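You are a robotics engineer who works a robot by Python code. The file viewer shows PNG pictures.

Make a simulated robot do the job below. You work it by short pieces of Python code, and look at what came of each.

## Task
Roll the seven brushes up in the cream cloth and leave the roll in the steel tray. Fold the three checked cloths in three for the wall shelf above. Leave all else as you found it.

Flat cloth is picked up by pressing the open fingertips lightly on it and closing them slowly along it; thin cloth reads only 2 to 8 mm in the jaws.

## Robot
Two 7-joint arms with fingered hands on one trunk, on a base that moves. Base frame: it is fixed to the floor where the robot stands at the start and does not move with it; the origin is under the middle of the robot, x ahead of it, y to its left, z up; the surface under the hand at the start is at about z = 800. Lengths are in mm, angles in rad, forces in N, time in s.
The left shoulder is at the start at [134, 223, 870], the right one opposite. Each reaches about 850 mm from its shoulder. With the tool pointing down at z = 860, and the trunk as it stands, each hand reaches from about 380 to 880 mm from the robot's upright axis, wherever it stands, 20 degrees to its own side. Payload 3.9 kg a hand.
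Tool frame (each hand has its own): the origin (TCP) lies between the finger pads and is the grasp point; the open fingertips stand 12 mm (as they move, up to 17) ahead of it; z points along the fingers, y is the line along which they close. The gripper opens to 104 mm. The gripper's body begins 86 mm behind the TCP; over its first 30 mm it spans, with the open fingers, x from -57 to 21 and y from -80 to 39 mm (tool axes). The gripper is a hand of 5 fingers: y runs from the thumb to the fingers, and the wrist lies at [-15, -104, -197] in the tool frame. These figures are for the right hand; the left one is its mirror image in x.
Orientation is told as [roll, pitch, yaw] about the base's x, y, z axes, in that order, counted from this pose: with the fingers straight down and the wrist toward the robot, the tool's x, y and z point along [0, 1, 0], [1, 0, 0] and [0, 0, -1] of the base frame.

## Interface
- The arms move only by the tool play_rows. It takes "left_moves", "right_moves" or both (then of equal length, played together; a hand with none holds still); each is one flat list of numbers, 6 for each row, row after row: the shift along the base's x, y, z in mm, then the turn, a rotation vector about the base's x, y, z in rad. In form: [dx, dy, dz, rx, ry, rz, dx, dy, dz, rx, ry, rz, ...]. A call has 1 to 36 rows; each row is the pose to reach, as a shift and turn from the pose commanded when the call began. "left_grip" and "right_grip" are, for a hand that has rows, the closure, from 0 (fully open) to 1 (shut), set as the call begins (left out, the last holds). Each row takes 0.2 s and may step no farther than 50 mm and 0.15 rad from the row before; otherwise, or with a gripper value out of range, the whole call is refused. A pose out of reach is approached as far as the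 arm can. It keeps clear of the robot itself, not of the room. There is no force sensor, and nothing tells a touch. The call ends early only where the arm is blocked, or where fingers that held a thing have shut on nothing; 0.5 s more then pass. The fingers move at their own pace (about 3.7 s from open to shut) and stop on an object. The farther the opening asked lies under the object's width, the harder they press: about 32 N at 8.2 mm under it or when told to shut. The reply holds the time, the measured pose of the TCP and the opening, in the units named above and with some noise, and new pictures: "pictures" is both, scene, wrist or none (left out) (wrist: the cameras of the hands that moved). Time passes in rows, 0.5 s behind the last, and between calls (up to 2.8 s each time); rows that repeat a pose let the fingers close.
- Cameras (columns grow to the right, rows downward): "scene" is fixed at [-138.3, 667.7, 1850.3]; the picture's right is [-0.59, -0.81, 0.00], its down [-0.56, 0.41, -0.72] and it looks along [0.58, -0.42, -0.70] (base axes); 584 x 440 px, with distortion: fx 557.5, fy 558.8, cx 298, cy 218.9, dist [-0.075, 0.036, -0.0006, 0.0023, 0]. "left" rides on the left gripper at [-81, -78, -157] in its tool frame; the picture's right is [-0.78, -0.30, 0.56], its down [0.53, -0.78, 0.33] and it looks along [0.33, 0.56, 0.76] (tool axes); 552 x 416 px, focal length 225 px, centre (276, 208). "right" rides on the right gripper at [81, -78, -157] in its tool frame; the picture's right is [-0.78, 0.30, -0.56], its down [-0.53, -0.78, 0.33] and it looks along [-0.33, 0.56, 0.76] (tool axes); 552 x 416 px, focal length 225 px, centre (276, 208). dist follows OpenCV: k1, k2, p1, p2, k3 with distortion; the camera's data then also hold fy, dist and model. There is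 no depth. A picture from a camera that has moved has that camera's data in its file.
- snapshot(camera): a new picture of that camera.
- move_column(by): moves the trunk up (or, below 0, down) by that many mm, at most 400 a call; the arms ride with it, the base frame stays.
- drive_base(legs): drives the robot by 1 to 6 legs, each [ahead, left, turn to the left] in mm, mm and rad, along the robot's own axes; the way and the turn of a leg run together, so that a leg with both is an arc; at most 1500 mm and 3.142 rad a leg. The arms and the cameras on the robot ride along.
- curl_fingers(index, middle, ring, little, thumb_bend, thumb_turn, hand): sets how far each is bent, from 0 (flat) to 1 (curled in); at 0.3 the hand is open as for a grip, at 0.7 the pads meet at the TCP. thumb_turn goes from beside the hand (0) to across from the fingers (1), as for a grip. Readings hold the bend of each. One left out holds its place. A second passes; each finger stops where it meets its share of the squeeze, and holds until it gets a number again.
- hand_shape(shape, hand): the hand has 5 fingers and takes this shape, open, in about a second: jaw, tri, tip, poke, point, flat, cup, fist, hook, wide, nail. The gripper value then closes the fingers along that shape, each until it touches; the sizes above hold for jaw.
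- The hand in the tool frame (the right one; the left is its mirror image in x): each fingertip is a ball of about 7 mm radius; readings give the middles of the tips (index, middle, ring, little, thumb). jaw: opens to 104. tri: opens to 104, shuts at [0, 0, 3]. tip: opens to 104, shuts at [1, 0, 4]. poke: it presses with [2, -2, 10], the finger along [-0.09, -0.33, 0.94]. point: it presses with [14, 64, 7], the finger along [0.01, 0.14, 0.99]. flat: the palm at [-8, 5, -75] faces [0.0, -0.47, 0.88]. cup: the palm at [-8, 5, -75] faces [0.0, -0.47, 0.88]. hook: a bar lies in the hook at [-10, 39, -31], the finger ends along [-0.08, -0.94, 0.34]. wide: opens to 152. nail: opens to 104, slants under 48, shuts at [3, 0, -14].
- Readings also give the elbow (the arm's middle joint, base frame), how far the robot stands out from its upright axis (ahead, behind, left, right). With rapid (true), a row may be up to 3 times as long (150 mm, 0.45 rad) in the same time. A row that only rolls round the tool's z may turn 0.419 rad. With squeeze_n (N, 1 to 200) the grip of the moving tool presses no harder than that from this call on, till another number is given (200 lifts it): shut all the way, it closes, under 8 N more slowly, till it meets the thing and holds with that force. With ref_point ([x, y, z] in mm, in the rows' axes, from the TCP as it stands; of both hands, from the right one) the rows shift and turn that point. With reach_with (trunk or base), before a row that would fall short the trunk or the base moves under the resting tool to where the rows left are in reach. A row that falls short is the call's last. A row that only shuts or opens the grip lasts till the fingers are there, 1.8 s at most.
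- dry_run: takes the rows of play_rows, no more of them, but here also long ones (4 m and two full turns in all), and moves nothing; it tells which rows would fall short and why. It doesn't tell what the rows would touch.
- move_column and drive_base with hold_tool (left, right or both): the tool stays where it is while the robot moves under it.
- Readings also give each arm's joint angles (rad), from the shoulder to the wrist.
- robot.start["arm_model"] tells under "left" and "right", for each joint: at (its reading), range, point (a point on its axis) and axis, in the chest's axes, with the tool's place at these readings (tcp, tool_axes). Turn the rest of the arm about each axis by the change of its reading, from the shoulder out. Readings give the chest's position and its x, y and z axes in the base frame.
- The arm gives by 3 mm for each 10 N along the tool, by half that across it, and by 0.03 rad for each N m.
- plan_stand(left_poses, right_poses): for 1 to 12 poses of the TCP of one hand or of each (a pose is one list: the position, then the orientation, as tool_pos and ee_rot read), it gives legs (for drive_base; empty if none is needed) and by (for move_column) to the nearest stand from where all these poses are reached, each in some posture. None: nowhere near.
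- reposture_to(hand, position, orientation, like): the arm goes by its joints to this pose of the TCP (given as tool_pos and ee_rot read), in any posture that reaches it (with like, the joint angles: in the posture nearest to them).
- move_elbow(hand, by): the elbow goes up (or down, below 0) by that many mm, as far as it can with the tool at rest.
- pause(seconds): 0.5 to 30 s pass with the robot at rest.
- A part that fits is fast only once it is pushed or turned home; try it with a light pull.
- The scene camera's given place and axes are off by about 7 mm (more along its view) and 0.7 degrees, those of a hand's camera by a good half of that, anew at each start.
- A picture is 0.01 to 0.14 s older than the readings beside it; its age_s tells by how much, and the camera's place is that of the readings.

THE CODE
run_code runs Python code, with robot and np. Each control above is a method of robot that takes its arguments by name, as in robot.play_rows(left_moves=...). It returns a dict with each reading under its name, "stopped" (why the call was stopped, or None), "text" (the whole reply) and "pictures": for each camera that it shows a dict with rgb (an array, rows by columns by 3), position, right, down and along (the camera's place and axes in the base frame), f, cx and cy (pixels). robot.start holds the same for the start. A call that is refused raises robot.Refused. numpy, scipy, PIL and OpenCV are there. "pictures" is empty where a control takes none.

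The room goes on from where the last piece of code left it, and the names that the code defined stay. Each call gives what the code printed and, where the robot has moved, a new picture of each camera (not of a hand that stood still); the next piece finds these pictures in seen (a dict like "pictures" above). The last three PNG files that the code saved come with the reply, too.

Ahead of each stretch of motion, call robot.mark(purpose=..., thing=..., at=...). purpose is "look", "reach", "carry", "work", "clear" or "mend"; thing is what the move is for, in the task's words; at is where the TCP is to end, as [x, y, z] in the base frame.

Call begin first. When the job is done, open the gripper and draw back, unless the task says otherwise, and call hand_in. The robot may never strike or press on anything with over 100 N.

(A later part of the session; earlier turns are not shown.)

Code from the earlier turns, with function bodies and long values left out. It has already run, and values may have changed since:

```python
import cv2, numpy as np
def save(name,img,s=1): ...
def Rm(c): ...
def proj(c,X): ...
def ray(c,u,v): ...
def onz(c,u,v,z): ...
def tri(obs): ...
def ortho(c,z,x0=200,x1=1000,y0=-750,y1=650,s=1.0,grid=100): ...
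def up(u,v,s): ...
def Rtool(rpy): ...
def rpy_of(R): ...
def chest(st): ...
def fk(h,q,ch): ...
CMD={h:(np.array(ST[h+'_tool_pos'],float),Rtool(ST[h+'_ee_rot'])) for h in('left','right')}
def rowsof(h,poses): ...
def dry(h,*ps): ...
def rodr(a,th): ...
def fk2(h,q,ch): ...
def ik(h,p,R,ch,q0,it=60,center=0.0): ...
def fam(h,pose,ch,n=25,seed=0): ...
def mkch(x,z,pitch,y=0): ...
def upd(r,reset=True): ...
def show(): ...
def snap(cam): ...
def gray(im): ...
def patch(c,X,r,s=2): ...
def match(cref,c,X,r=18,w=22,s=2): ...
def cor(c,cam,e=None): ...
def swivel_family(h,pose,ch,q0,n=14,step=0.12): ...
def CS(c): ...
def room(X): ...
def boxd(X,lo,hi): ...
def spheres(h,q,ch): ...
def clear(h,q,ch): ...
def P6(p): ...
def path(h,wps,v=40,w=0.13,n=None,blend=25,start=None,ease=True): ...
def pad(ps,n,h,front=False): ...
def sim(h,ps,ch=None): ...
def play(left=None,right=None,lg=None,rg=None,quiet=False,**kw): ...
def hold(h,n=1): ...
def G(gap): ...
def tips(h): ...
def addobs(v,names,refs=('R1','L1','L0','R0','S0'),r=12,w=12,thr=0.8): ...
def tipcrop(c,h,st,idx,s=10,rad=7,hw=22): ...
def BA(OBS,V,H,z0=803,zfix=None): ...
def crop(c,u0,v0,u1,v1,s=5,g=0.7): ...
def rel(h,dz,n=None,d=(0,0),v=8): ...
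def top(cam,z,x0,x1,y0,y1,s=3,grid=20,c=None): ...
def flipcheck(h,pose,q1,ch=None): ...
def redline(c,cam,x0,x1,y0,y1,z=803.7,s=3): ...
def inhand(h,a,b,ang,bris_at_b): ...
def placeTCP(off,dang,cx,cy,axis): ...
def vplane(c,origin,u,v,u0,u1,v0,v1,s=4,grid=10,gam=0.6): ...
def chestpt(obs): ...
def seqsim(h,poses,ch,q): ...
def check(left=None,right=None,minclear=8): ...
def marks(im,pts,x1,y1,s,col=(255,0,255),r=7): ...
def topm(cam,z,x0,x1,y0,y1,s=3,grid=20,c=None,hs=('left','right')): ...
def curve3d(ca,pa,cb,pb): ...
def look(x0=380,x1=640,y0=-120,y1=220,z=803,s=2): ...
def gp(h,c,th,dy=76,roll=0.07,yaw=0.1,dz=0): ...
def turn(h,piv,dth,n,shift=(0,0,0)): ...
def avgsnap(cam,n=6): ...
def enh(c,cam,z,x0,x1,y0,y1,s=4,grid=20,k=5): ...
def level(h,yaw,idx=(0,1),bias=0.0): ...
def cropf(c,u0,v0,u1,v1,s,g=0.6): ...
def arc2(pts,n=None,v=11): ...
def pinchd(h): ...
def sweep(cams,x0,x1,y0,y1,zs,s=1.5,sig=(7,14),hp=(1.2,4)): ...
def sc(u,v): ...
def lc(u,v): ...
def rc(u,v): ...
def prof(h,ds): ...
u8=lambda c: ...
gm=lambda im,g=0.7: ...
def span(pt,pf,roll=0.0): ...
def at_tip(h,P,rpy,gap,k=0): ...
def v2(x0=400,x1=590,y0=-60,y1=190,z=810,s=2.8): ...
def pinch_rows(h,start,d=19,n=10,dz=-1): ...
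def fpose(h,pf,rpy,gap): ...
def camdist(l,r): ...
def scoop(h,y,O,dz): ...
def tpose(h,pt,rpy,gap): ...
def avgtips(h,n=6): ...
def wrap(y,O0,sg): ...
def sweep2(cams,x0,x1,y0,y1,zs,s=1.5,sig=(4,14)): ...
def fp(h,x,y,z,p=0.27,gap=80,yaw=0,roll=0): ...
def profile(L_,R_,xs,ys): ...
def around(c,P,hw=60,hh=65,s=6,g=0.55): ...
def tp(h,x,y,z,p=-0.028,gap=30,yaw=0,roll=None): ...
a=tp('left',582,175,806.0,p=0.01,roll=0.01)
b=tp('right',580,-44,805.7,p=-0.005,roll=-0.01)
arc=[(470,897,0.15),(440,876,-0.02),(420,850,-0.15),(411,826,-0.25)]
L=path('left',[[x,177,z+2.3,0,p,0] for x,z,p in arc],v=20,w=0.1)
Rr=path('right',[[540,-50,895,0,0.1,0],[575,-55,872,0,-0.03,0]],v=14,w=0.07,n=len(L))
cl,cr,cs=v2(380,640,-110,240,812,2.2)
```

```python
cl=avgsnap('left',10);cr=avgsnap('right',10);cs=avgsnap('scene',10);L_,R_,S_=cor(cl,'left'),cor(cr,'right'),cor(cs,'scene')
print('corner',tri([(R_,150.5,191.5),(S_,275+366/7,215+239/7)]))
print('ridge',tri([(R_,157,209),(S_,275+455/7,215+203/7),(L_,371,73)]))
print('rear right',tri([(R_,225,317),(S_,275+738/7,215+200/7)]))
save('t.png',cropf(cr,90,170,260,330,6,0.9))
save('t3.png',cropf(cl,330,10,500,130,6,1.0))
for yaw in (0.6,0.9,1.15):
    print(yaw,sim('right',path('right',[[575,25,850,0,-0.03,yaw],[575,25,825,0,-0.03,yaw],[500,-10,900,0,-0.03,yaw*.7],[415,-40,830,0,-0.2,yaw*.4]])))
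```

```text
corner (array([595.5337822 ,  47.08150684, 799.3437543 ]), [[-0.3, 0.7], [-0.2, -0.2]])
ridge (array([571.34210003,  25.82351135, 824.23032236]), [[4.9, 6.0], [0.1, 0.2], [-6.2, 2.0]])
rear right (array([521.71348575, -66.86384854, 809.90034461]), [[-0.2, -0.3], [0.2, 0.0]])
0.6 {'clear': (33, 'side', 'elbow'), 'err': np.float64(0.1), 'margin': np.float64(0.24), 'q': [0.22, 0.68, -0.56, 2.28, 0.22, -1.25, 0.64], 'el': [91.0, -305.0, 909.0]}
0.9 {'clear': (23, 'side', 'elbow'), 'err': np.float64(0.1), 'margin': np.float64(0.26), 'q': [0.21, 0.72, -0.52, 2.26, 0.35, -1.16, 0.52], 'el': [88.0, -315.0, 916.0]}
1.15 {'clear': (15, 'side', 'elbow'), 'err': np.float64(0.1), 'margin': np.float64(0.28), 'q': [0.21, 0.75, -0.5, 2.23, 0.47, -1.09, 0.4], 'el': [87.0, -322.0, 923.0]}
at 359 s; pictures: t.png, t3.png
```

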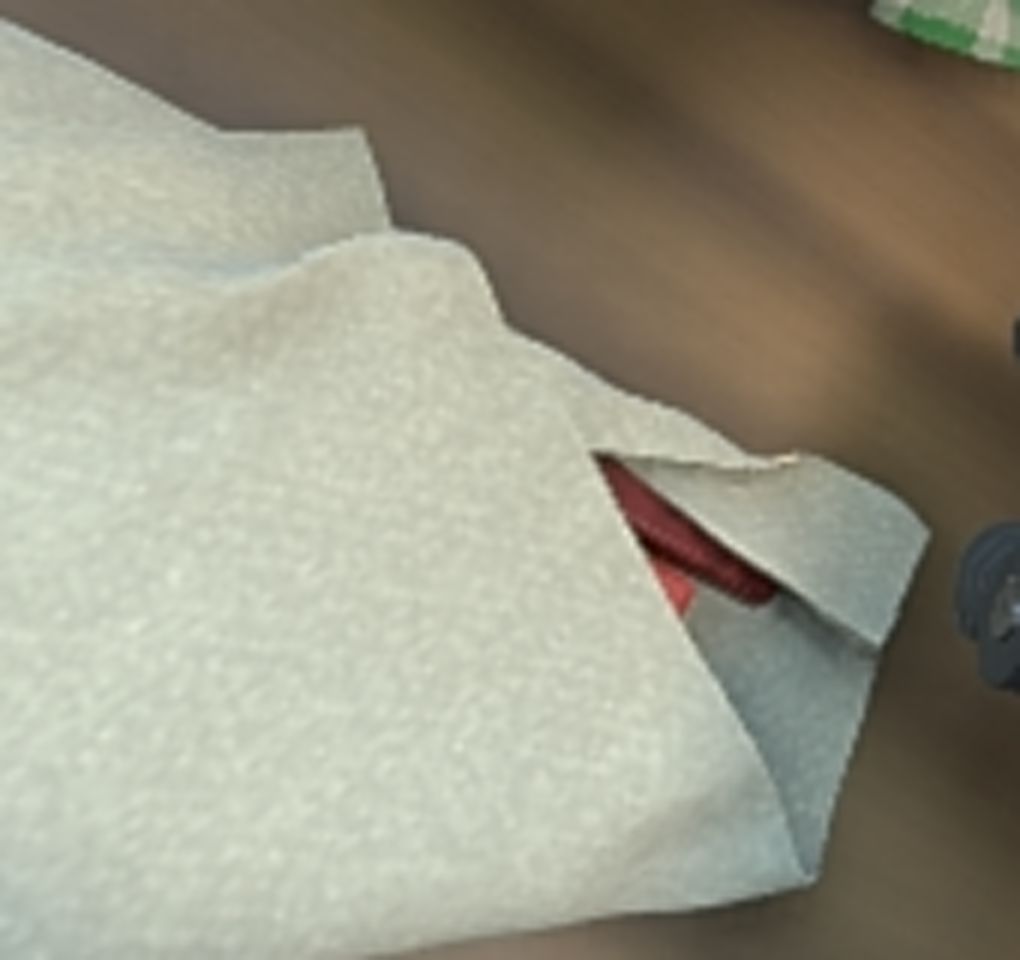

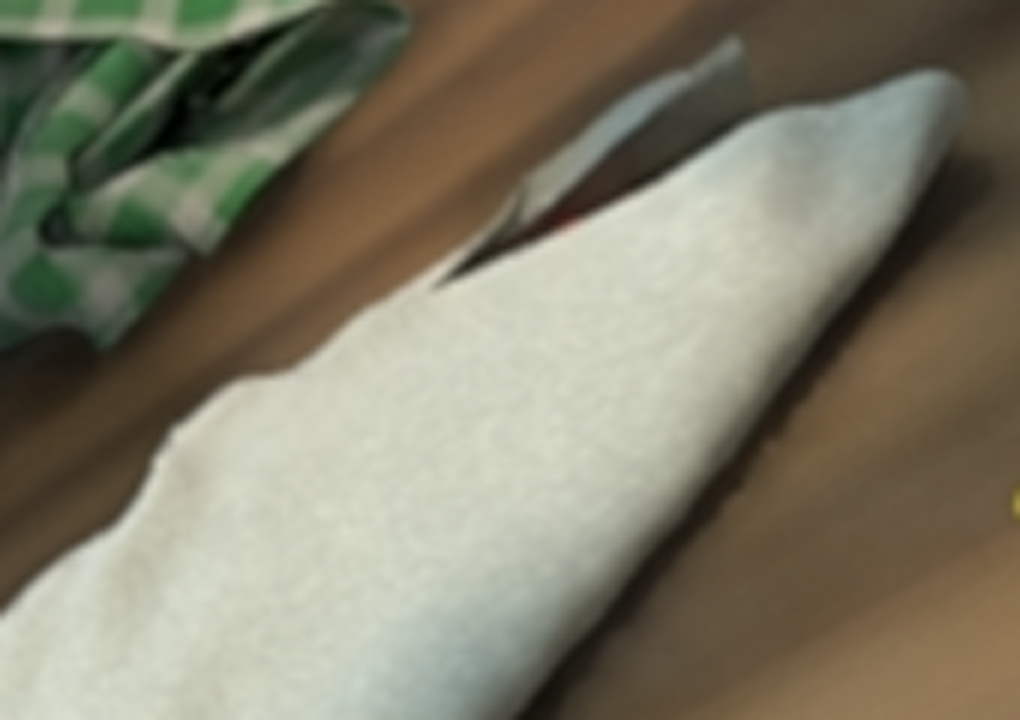

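```python
yaw=1.3
c=np.array([571,27.]);u=np.array([np.cos(yaw),np.sin(yaw)])
(P,Rg),gp=span([*(c-u*24),819],[*(c+u*24),814.5],0);print(P,rpy_of(Rg),gp)
Rr=path('right',[[573,-10,866,0,0,0.75],(P+[0,0,28],Rg),(P+[0,0,8],Rg),(P,Rg)],v=[25,14,10,5],w=0.14)
if check(None,Rr):
    robot.mark(purpose='mend',thing='cream cloth',at=P.round().tolist())
    play(None,Rr,rg=G(gp))
print(tips('right').round(1))
cr=avgsnap('right',4);cl=avgsnap('left',4)
save('t.png',np.hstack([cropf(cr,150,150,330,340,4,0.9),cropf(cl,290,10,470,200,4,1.0)]))
```

```text
[571.05694002  27.2051038  819.94291251] [-1.11022302e-16  6.65681638e-02  1.30000000e+00] 34.21047603996458
right 16 {'clear': (54, 'table', 'knuck'), 'err': np.float64(0.2), 'margin': np.float64(0.56), 'q': [0.97, 0.31, -0.74, 1.13, 1.17, -1.35, -0.83], 'el': [289.0, -191.0, 985.0]}
['every row is in reach']
t 363.1 stopped None base [-0.9, 116.4, 0.011] chest [-15.5, 116.6, 1169.1] pitch 0.047 trav [-279.0, 112.0]
  left [410.6, 177.5, 826.4] [-0.002, -0.248, 0.002] gap 0.0 jaw q [1.39, 0.46, -2.0, 2.17, 0.23, -1.56, 1.96] el [311.0, 474.0, 1089.0]
  right [572.7, 28.9, 825.3] [0.002, 0.054, 1.298] gap 33.3 jaw q [0.96, 0.3, -0.71, 1.13, 1.17, -1.35, -0.84] el [287.0, -189.0, 984.0]
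[[572.8  51.6 820.9]
 [590.   50.3 819.7]
 [606.7  45.4 823.3]
 [621.1  42.9 835.6]
 [565.2   4.9 823.7]]
at 363 s; pictures: scene, right, t.png
```

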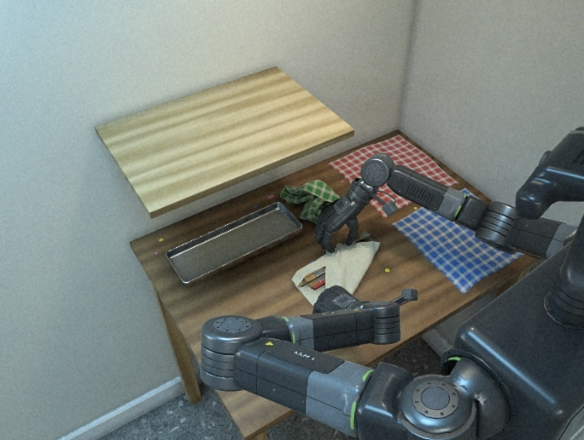

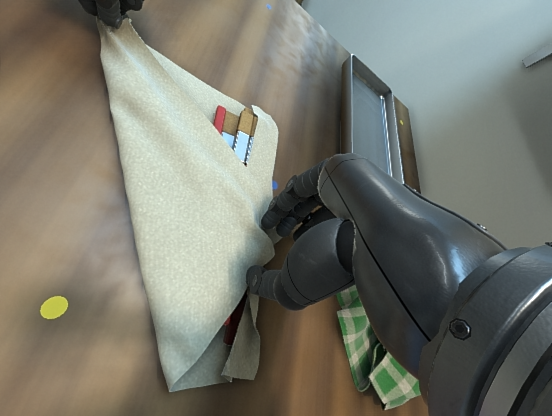

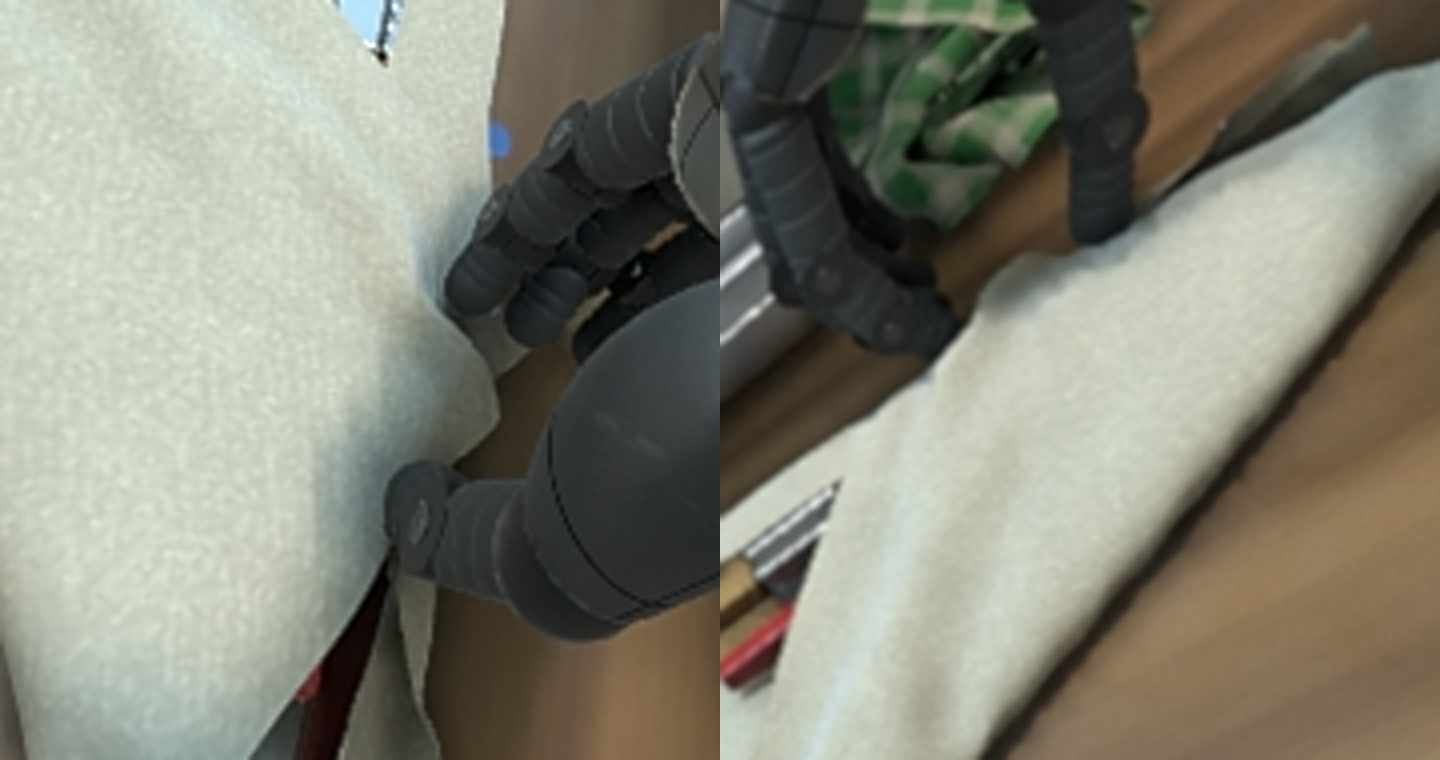

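```python
play(None,prof('right',[(0,0,3),(-0.5,0,3.5),(-1,0,3.5),(-1,0,3.5),(-1.5,0,3.5),(-1.5,0,3.5),(-2,0,3.5),(-2,0,3.5)]),rg=1,squeeze_n=13)
print(pinchd('right'))
cr=avgsnap('right',4);cl=avgsnap('left',4)
save('t.png',np.hstack([cropf(cr,150,150,330,340,4,0.9),cropf(cl,290,10,470,200,4,1.0)]))
```

```text
t 365.3 stopped None base [-0.9, 116.4, 0.011] chest [-14.9, 116.7, 1169.1] pitch 0.048 trav [-279.0, 112.0]
  left [410.9, 177.5, 826.6] [-0.002, -0.248, 0.002] gap 0.0 jaw q [1.39, 0.46, -2.0, 2.17, 0.23, -1.56, 1.96] el [311.0, 474.0, 1089.0]
  right [570.0, 27.8, 825.0] [-0.002, 0.063, 1.3] gap 0.0 jaw q [0.96, 0.31, -0.72, 1.14, 1.16, -1.36, -0.83] el [286.0, -191.0, 983.0]
[13.4 14. ]
at 365 s; pictures: scene, right, t.png
```

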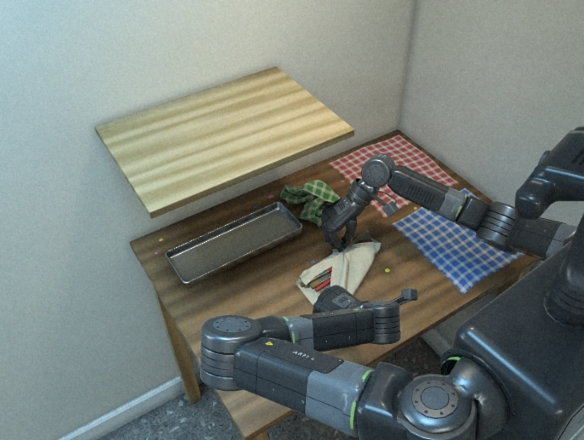

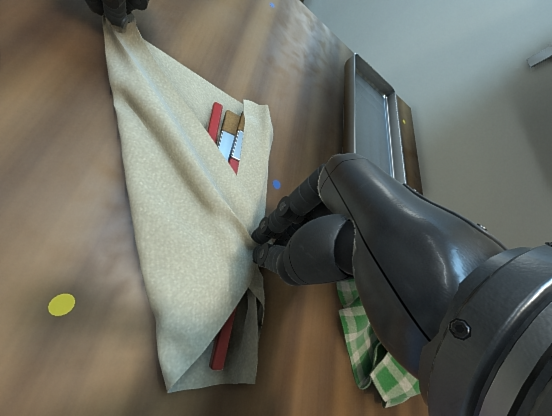

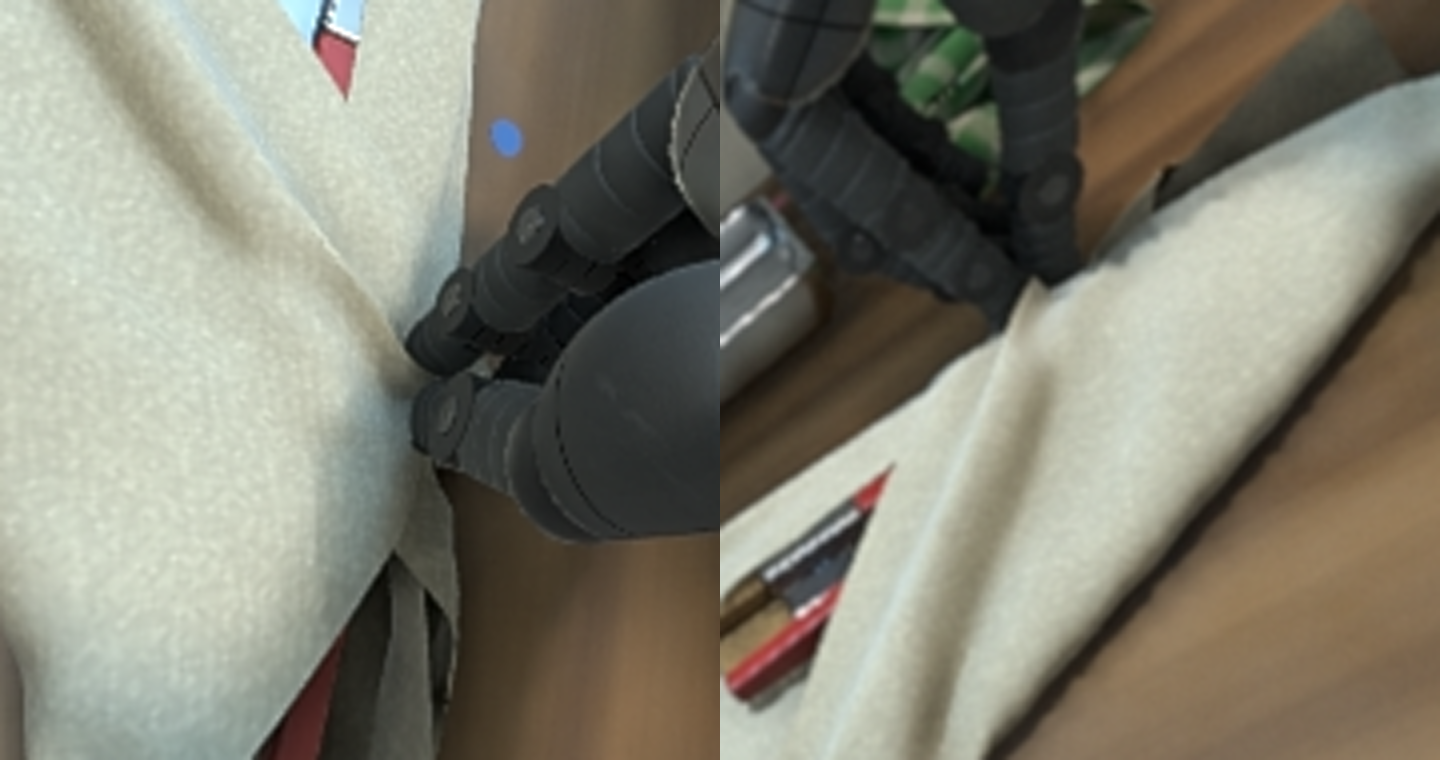

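```python
Rr=path('right',[[564,23,838,0,0.05,1.25],[552,14,854,0,0.04,1.15],[538,6,872,0,0.02,1.0]],v=10,w=0.08)
play(None,Rr)
print(pinchd('right'))
cr=avgsnap('right',4);cl=avgsnap('left',4);cs=avgsnap('scene',4)
save('t.png',np.hstack([cropf(cr,100,40,350,400,2.2,0.9),cropf(cl,250,0,510,264,3,1.0)]))
save('s.png',cropf(cs,275,205,415,325,7,0.8))
```

```text
t 367.4 stopped None base [-0.9, 116.4, 0.011] chest [-15.0, 116.3, 1169.1] pitch 0.048 trav [-279.0, 112.0]
  left [410.9, 177.3, 826.6] [-0.002, -0.248, 0.002] gap 0.0 jaw q [1.39, 0.46, -2.0, 2.17, 0.23, -1.56, 1.96] el [311.0, 474.0, 1089.0]
  right [538.7, 5.8, 872.4] [0.0, 0.019, 1.0] gap 0.0 jaw q [0.85, 0.46, -0.64, 1.54, 1.05, -1.37, -0.37] el [253.0, -239.0, 968.0]
[13.4 13.2]
at 367 s; pictures: scene, right, t.png, s.png
```

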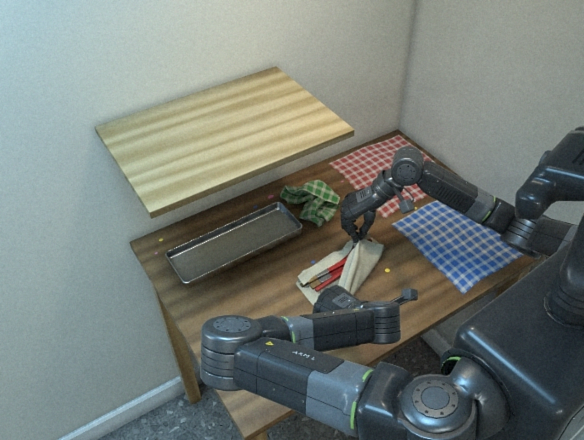

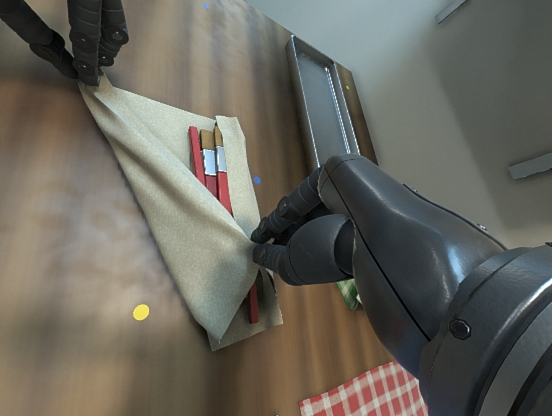

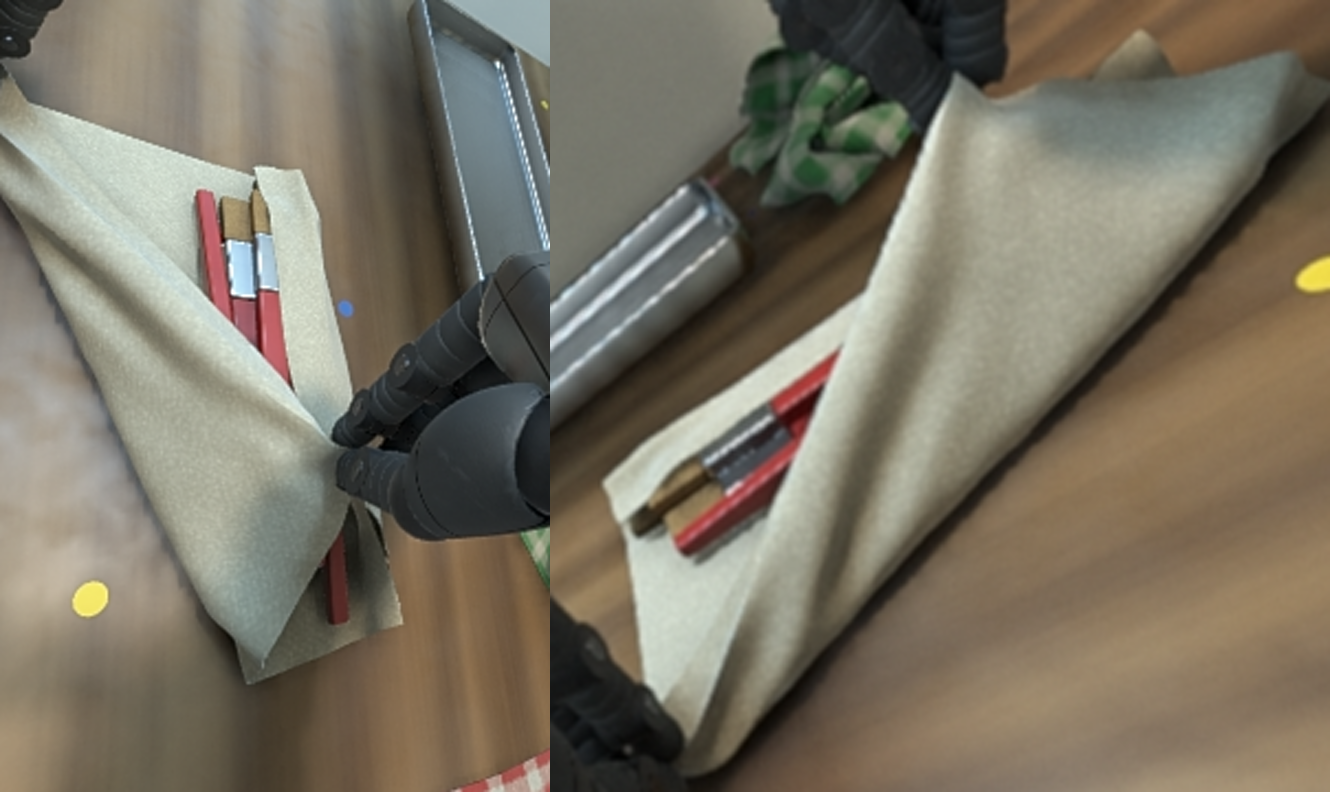

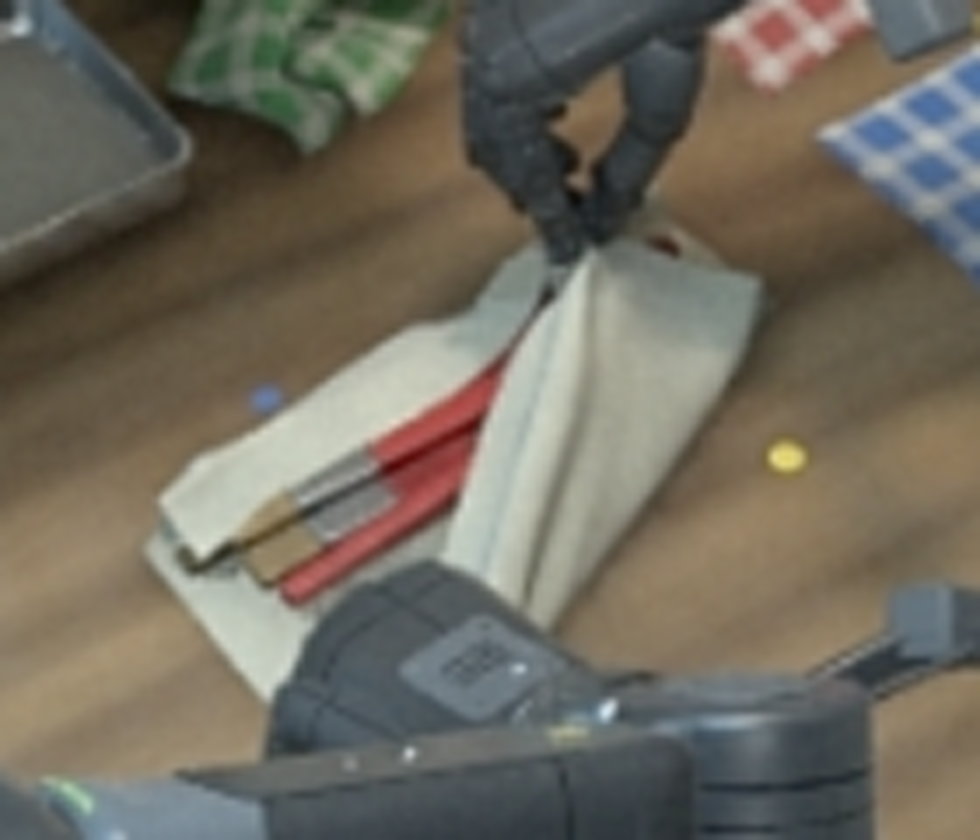

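```python
Rr=path('right',[[518,-6,886,0,0.0,0.8],[475,-22,885,0,-0.06,0.45],[440,-35,862,0,-0.15,0.15],[416,-42,828,0,-0.25,0.0]],v=20,w=0.13)
if check(None,Rr): play(None,Rr)
print(pinchd('right'))
cl,cr,cs=v2(380,640,-110,240,812,2.2)
save('s.png',cropf(cs,275,205,415,335,7,0.8))
```

```text
right 11 {'clear': (60, 'side', 'elbow'), 'err': np.float64(0.0), 'margin': np.float64(0.22), 'q': [0.19, 0.58, -0.62, 2.29, -0.08, -1.39, 0.84], 'el': [85.0, -276.0, 888.0]}
['every row is in reach']
t 370.7 stopped None base [-0.9, 116.4, 0.011] chest [-16.0, 116.2, 1168.1] pitch 0.048 trav [-279.0, 112.0]
  left [410.3, 177.2, 826.8] [-0.002, -0.248, 0.002] gap 0.0 jaw q [1.4, 0.47, -2.0, 2.17, 0.23, -1.56, 1.96] el [311.0, 474.0, 1088.0]
  right [416.0, -42.6, 827.7] [-0.002, -0.25, 0.005] gap 0.0 jaw q [0.18, 0.59, -0.61, 2.28, -0.07, -1.37, 0.84] el [82.0, -277.0, 888.0]
[13.4 12.8]
at 371 s; pictures: scene, right, t.png, t3.png, s.png
```

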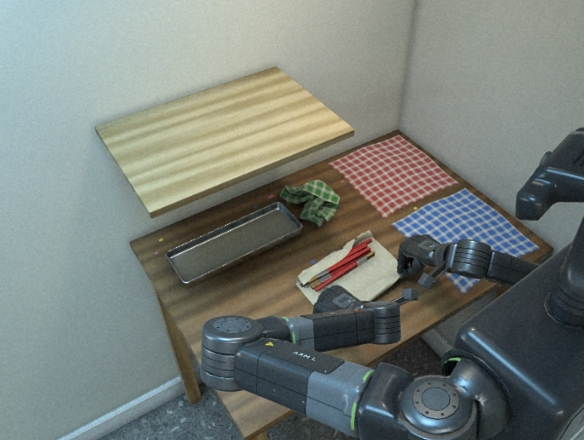

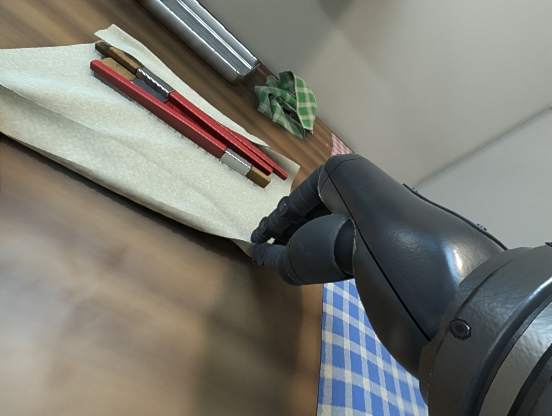

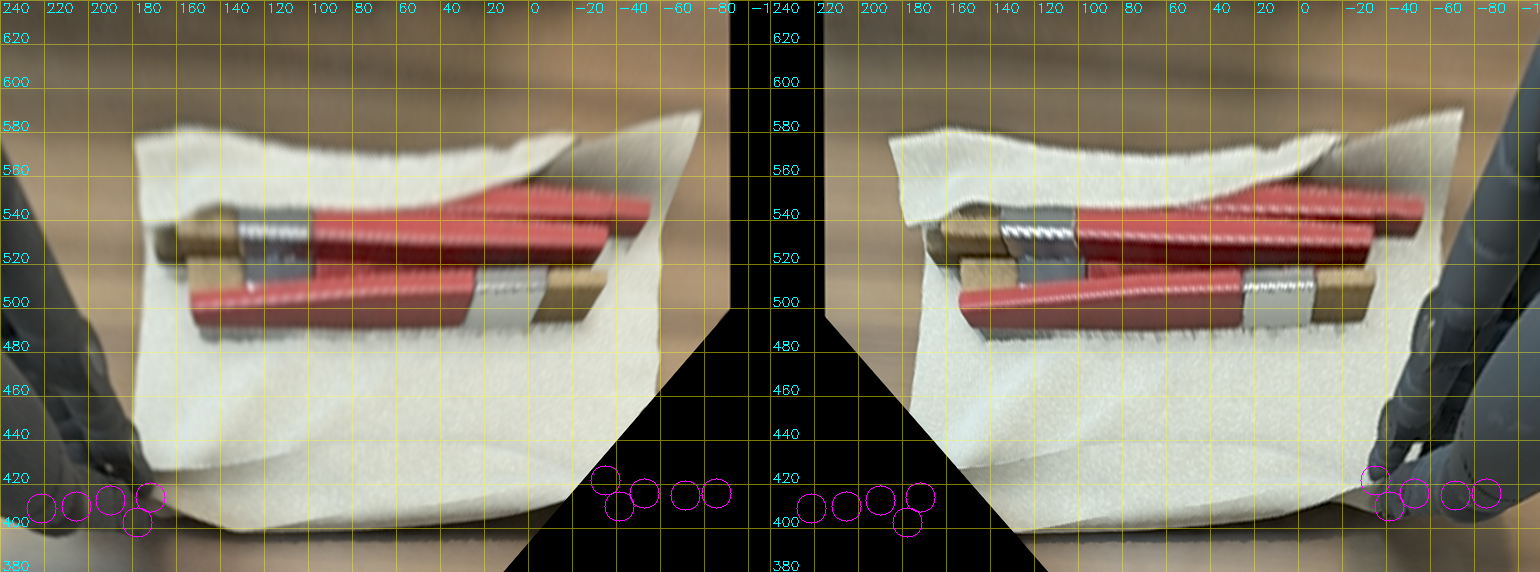

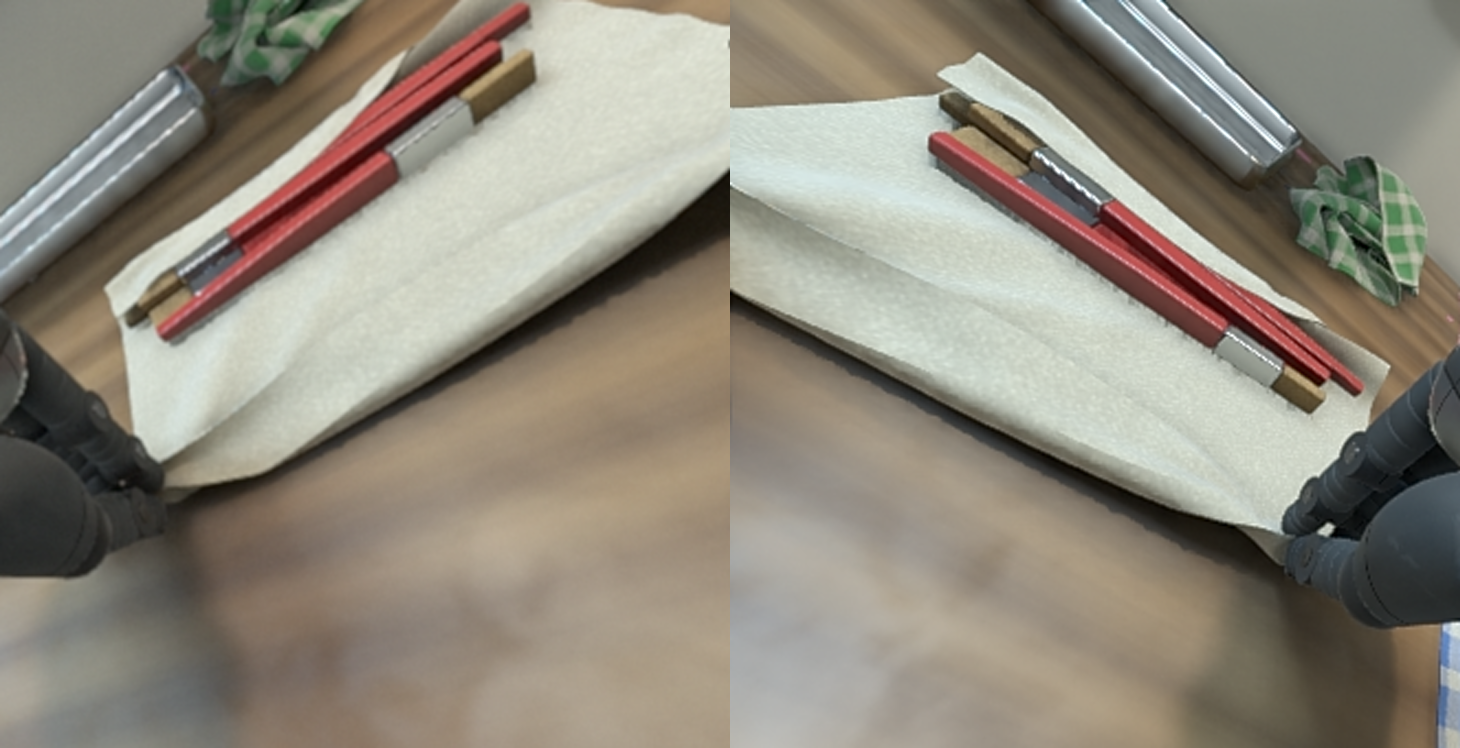

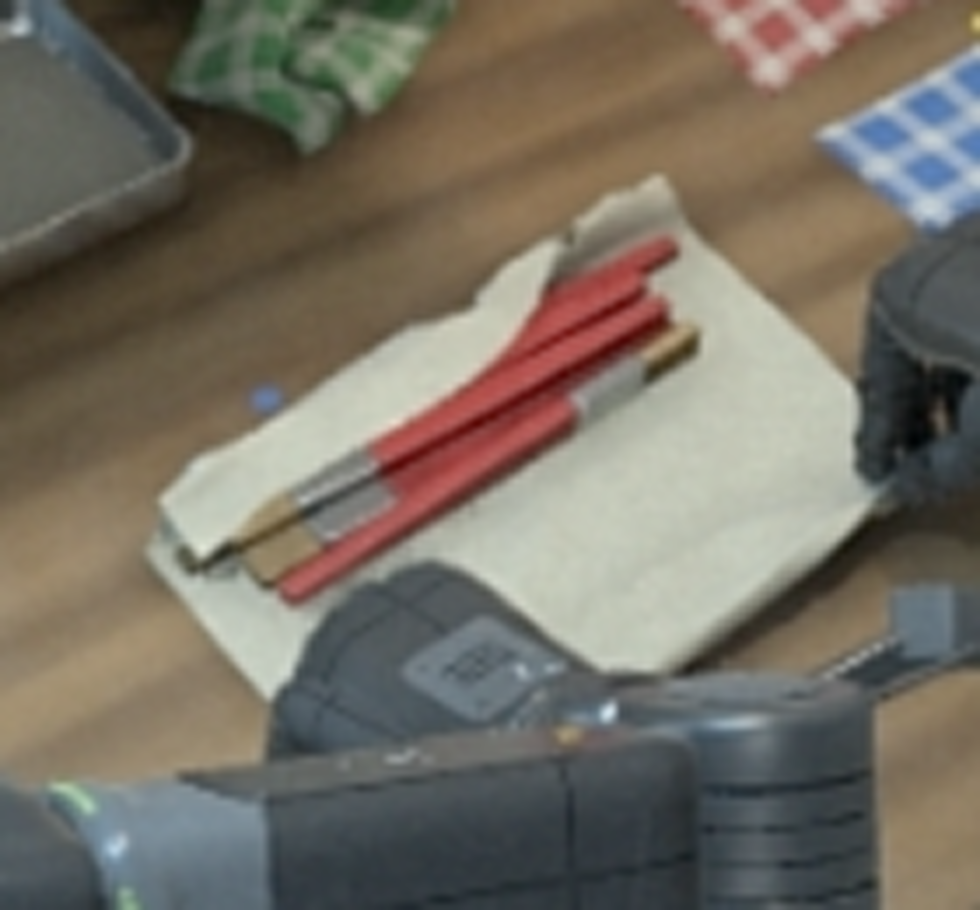

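```python
def wipe(h,y):
    ps=[fp(h,416,y,815,-0.12,1),fp(h,417,y,811.5,0.0,1),fp(h,418,y,810,0.1,1)]
    ps2=[fp(h,419,y,809.8,0.16,8),fp(h,419,y,809.6,0.2,15),fp(h,416,y,809.5,0.22,22),fp(h,409,y,809.5,0.22,26),fp(h,400,y,809.5,0.22,26),fp(h,390,y,810.5,0.22,26),fp(h,378,y,813,0.22,26),fp(h,364,y,815,0.22,26),fp(h,356,y,826,0.16,26),fp(h,372,y,846,0.08,26),fp(h,405,y,856,0.0,26)]
    return ps,ps2
l1,l2=wipe('left',178);r1,r2=wipe('right',-45)
if check(l1+l2,r1+r2):
    robot.mark(purpose='mend',thing='cream cloth',at=l2[-1][0].round().tolist())
    play(l1,r1,quiet=True);play(l2,r2,lg=G(26),rg=G(26))
cl,cr,cs=v2(350,610,-110,240,806,2.2)
save('s.png',cropf(cs,275,205,425,345,6,0.8))
```

```text
left 14 {'clear': (50, 'table', 'knuck'), 'err': np.float64(0.3), 'margin': np.float64(0.25), 'q': [1.53, 0.5, -1.87, 2.22, 0.67, -1.5, 1.85], 'el': [314.0, 482.0, 1132.0]}
right 14 {'clear': (48, 'table', 'knuck'), 'err': np.float64(0.2), 'margin': np.float64(0.11), 'q': [0.36, 0.54, -0.56, 2.35, 0.24, -1.77, 0.78], 'el': [131.0, -266.0, 895.0]}
['every row is in reach']
t 375.3 stopped None base [-0.9, 116.4, 0.011] chest [-16.3, 116.2, 1168.5] pitch 0.047 trav [-279.0, 112.0]
  left [384.4, 175.4, 860.4] [-0.002, 0.002, 0.002] gap 28.2 jaw q [1.52, 0.5, -1.88, 2.22, 0.65, -1.5, 1.85] el [314.0, 483.0, 1127.0]
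  right [384.7, -42.5, 859.8] [0.0, 0.002, 0.0] gap 28.2 jaw q [0.35, 0.55, -0.56, 2.35, 0.24, -1.75, 0.79] el [129.0, -267.0, 897.0]
at 375 s; pictures: scene, right, left, t.png, t3.png, s.png
```

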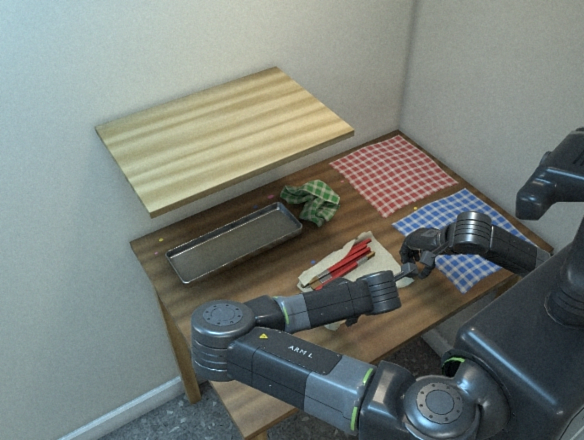

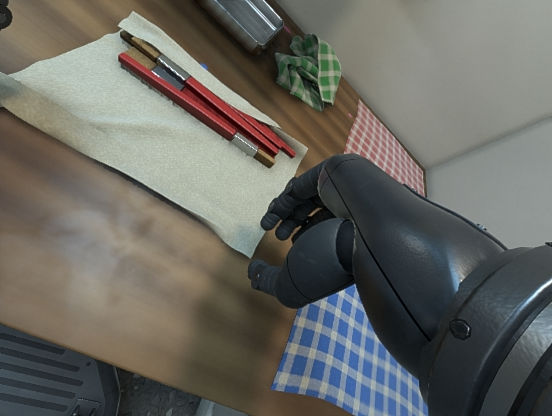

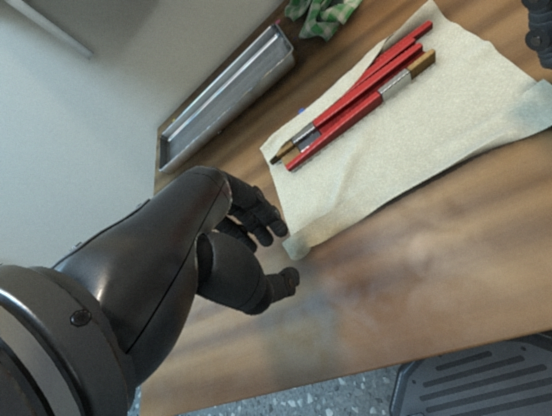

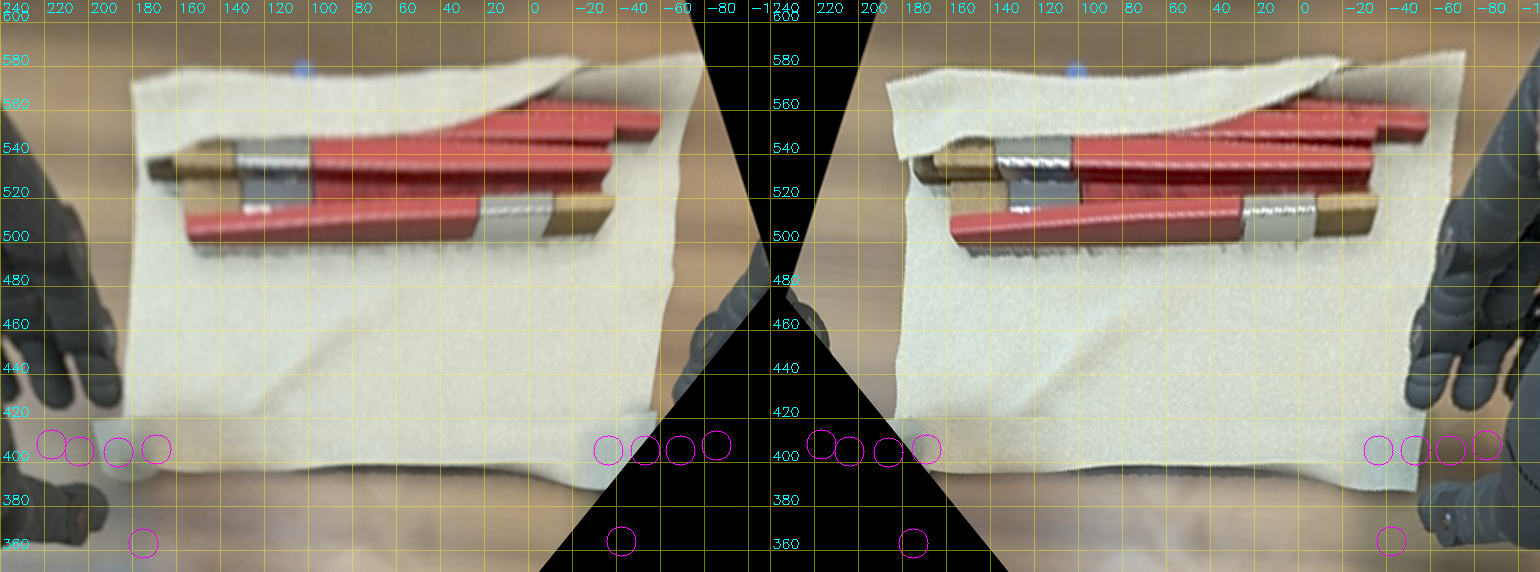

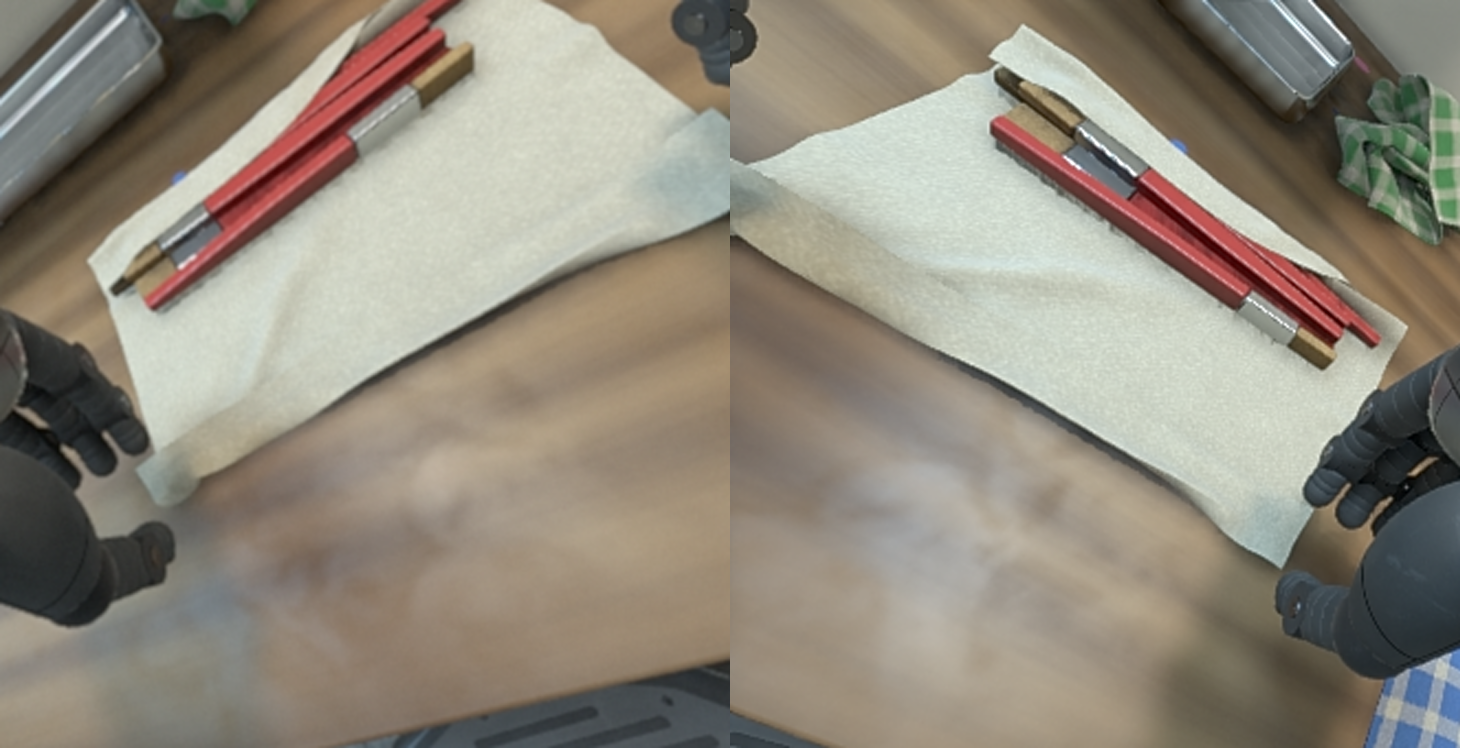

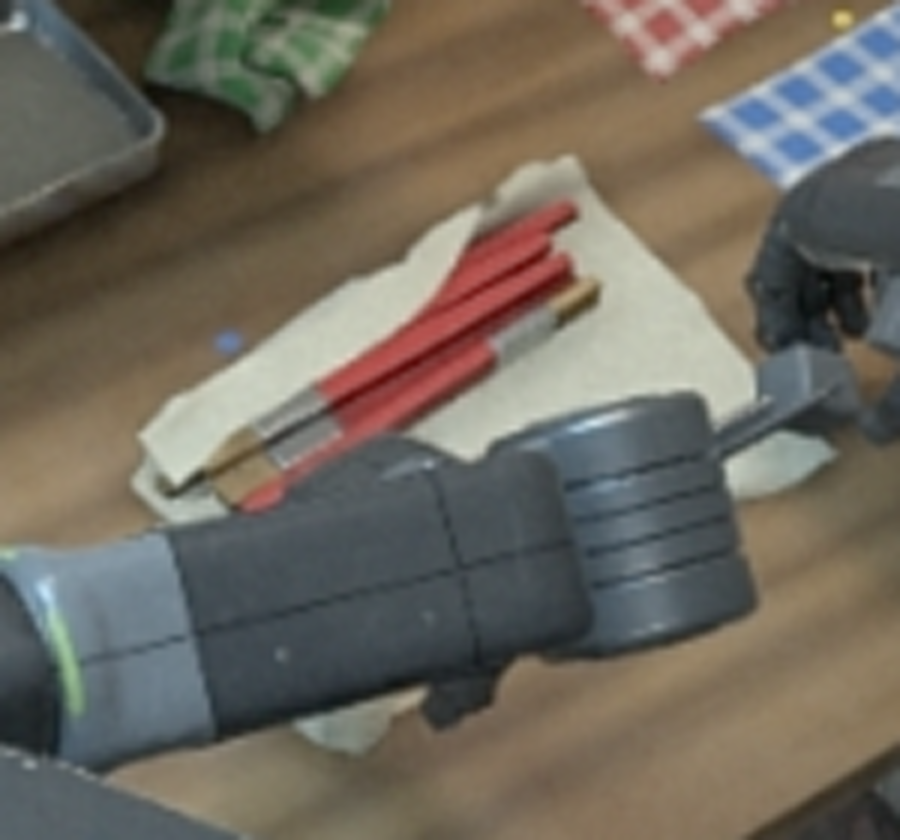

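```python
L=path('left',[[480,178,868,0,-0.03,0],[560,180,864,0,-0.05,0]],v=32,n=7)
Rr=path('right',[[480,-50,868,0,-0.03,0],[566,-56,864,0,-0.05,0]],v=32,n=7)
if check(L,Rr):
    robot.mark(purpose='mend',thing='cream cloth',at=[560,180,864])
    play(L,Rr,lg=G(36),rg=G(26))
cl=avgsnap('left',10);cr=avgsnap('right',10);cs=avgsnap('scene',6);L_,R_,S_=cor(cl,'left'),cor(cr,'right'),cor(cs,'scene')
save('t.png',np.hstack([gm(topm('left',812,480,620,-90,210,2.6,20,c=u8(cl))),gm(topm('right',812,480,620,-90,210,2.6,20,c=u8(cr)))]))
save('t3.png',np.hstack([around(L_,[545,150,810],70,70,5,0.9),around(R_,[550,-30,810],70,70,5,0.9)]))
```

```text
left 7 {'clear': (98, 'table', 'knuck'), 'err': np.float64(0.4), 'margin': np.float64(0.34), 'q': [1.56, 0.42, -1.83, 1.63, 0.77, -1.13, 1.48], 'el': [324.0, 460.0, 1141.0]}
right 7 {'clear': (59, 'table', 'elbow'), 'err': np.float64(0.2), 'margin': np.float64(0.21), 'q': [0.7, 0.42, -0.55, 1.72, 0.32, -1.47, 0.58], 'el': [224.0, -228.0, 931.0]}
['every row is in reach']
t 377.1 stopped None base [-0.9, 116.4, 0.011] chest [-14.6, 116.3, 1169.0] pitch 0.048 trav [-279.0, 112.0]
  left [559.8, 180.6, 861.5] [-0.002, -0.045, -0.004] gap 36.5 jaw q [1.55, 0.42, -1.83, 1.63, 0.76, -1.12, 1.48] el [325.0, 461.0, 1138.0]
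  right [566.5, -56.4, 864.1] [0.0, -0.045, 0.002] gap 28.2 jaw q [0.69, 0.42, -0.54, 1.72, 0.32, -1.46, 0.57] el [222.0, -227.0, 930.0]
crop 271 192 5
crop 139 190 5
at 377 s; pictures: scene, right, left, t.png, t3.png
```

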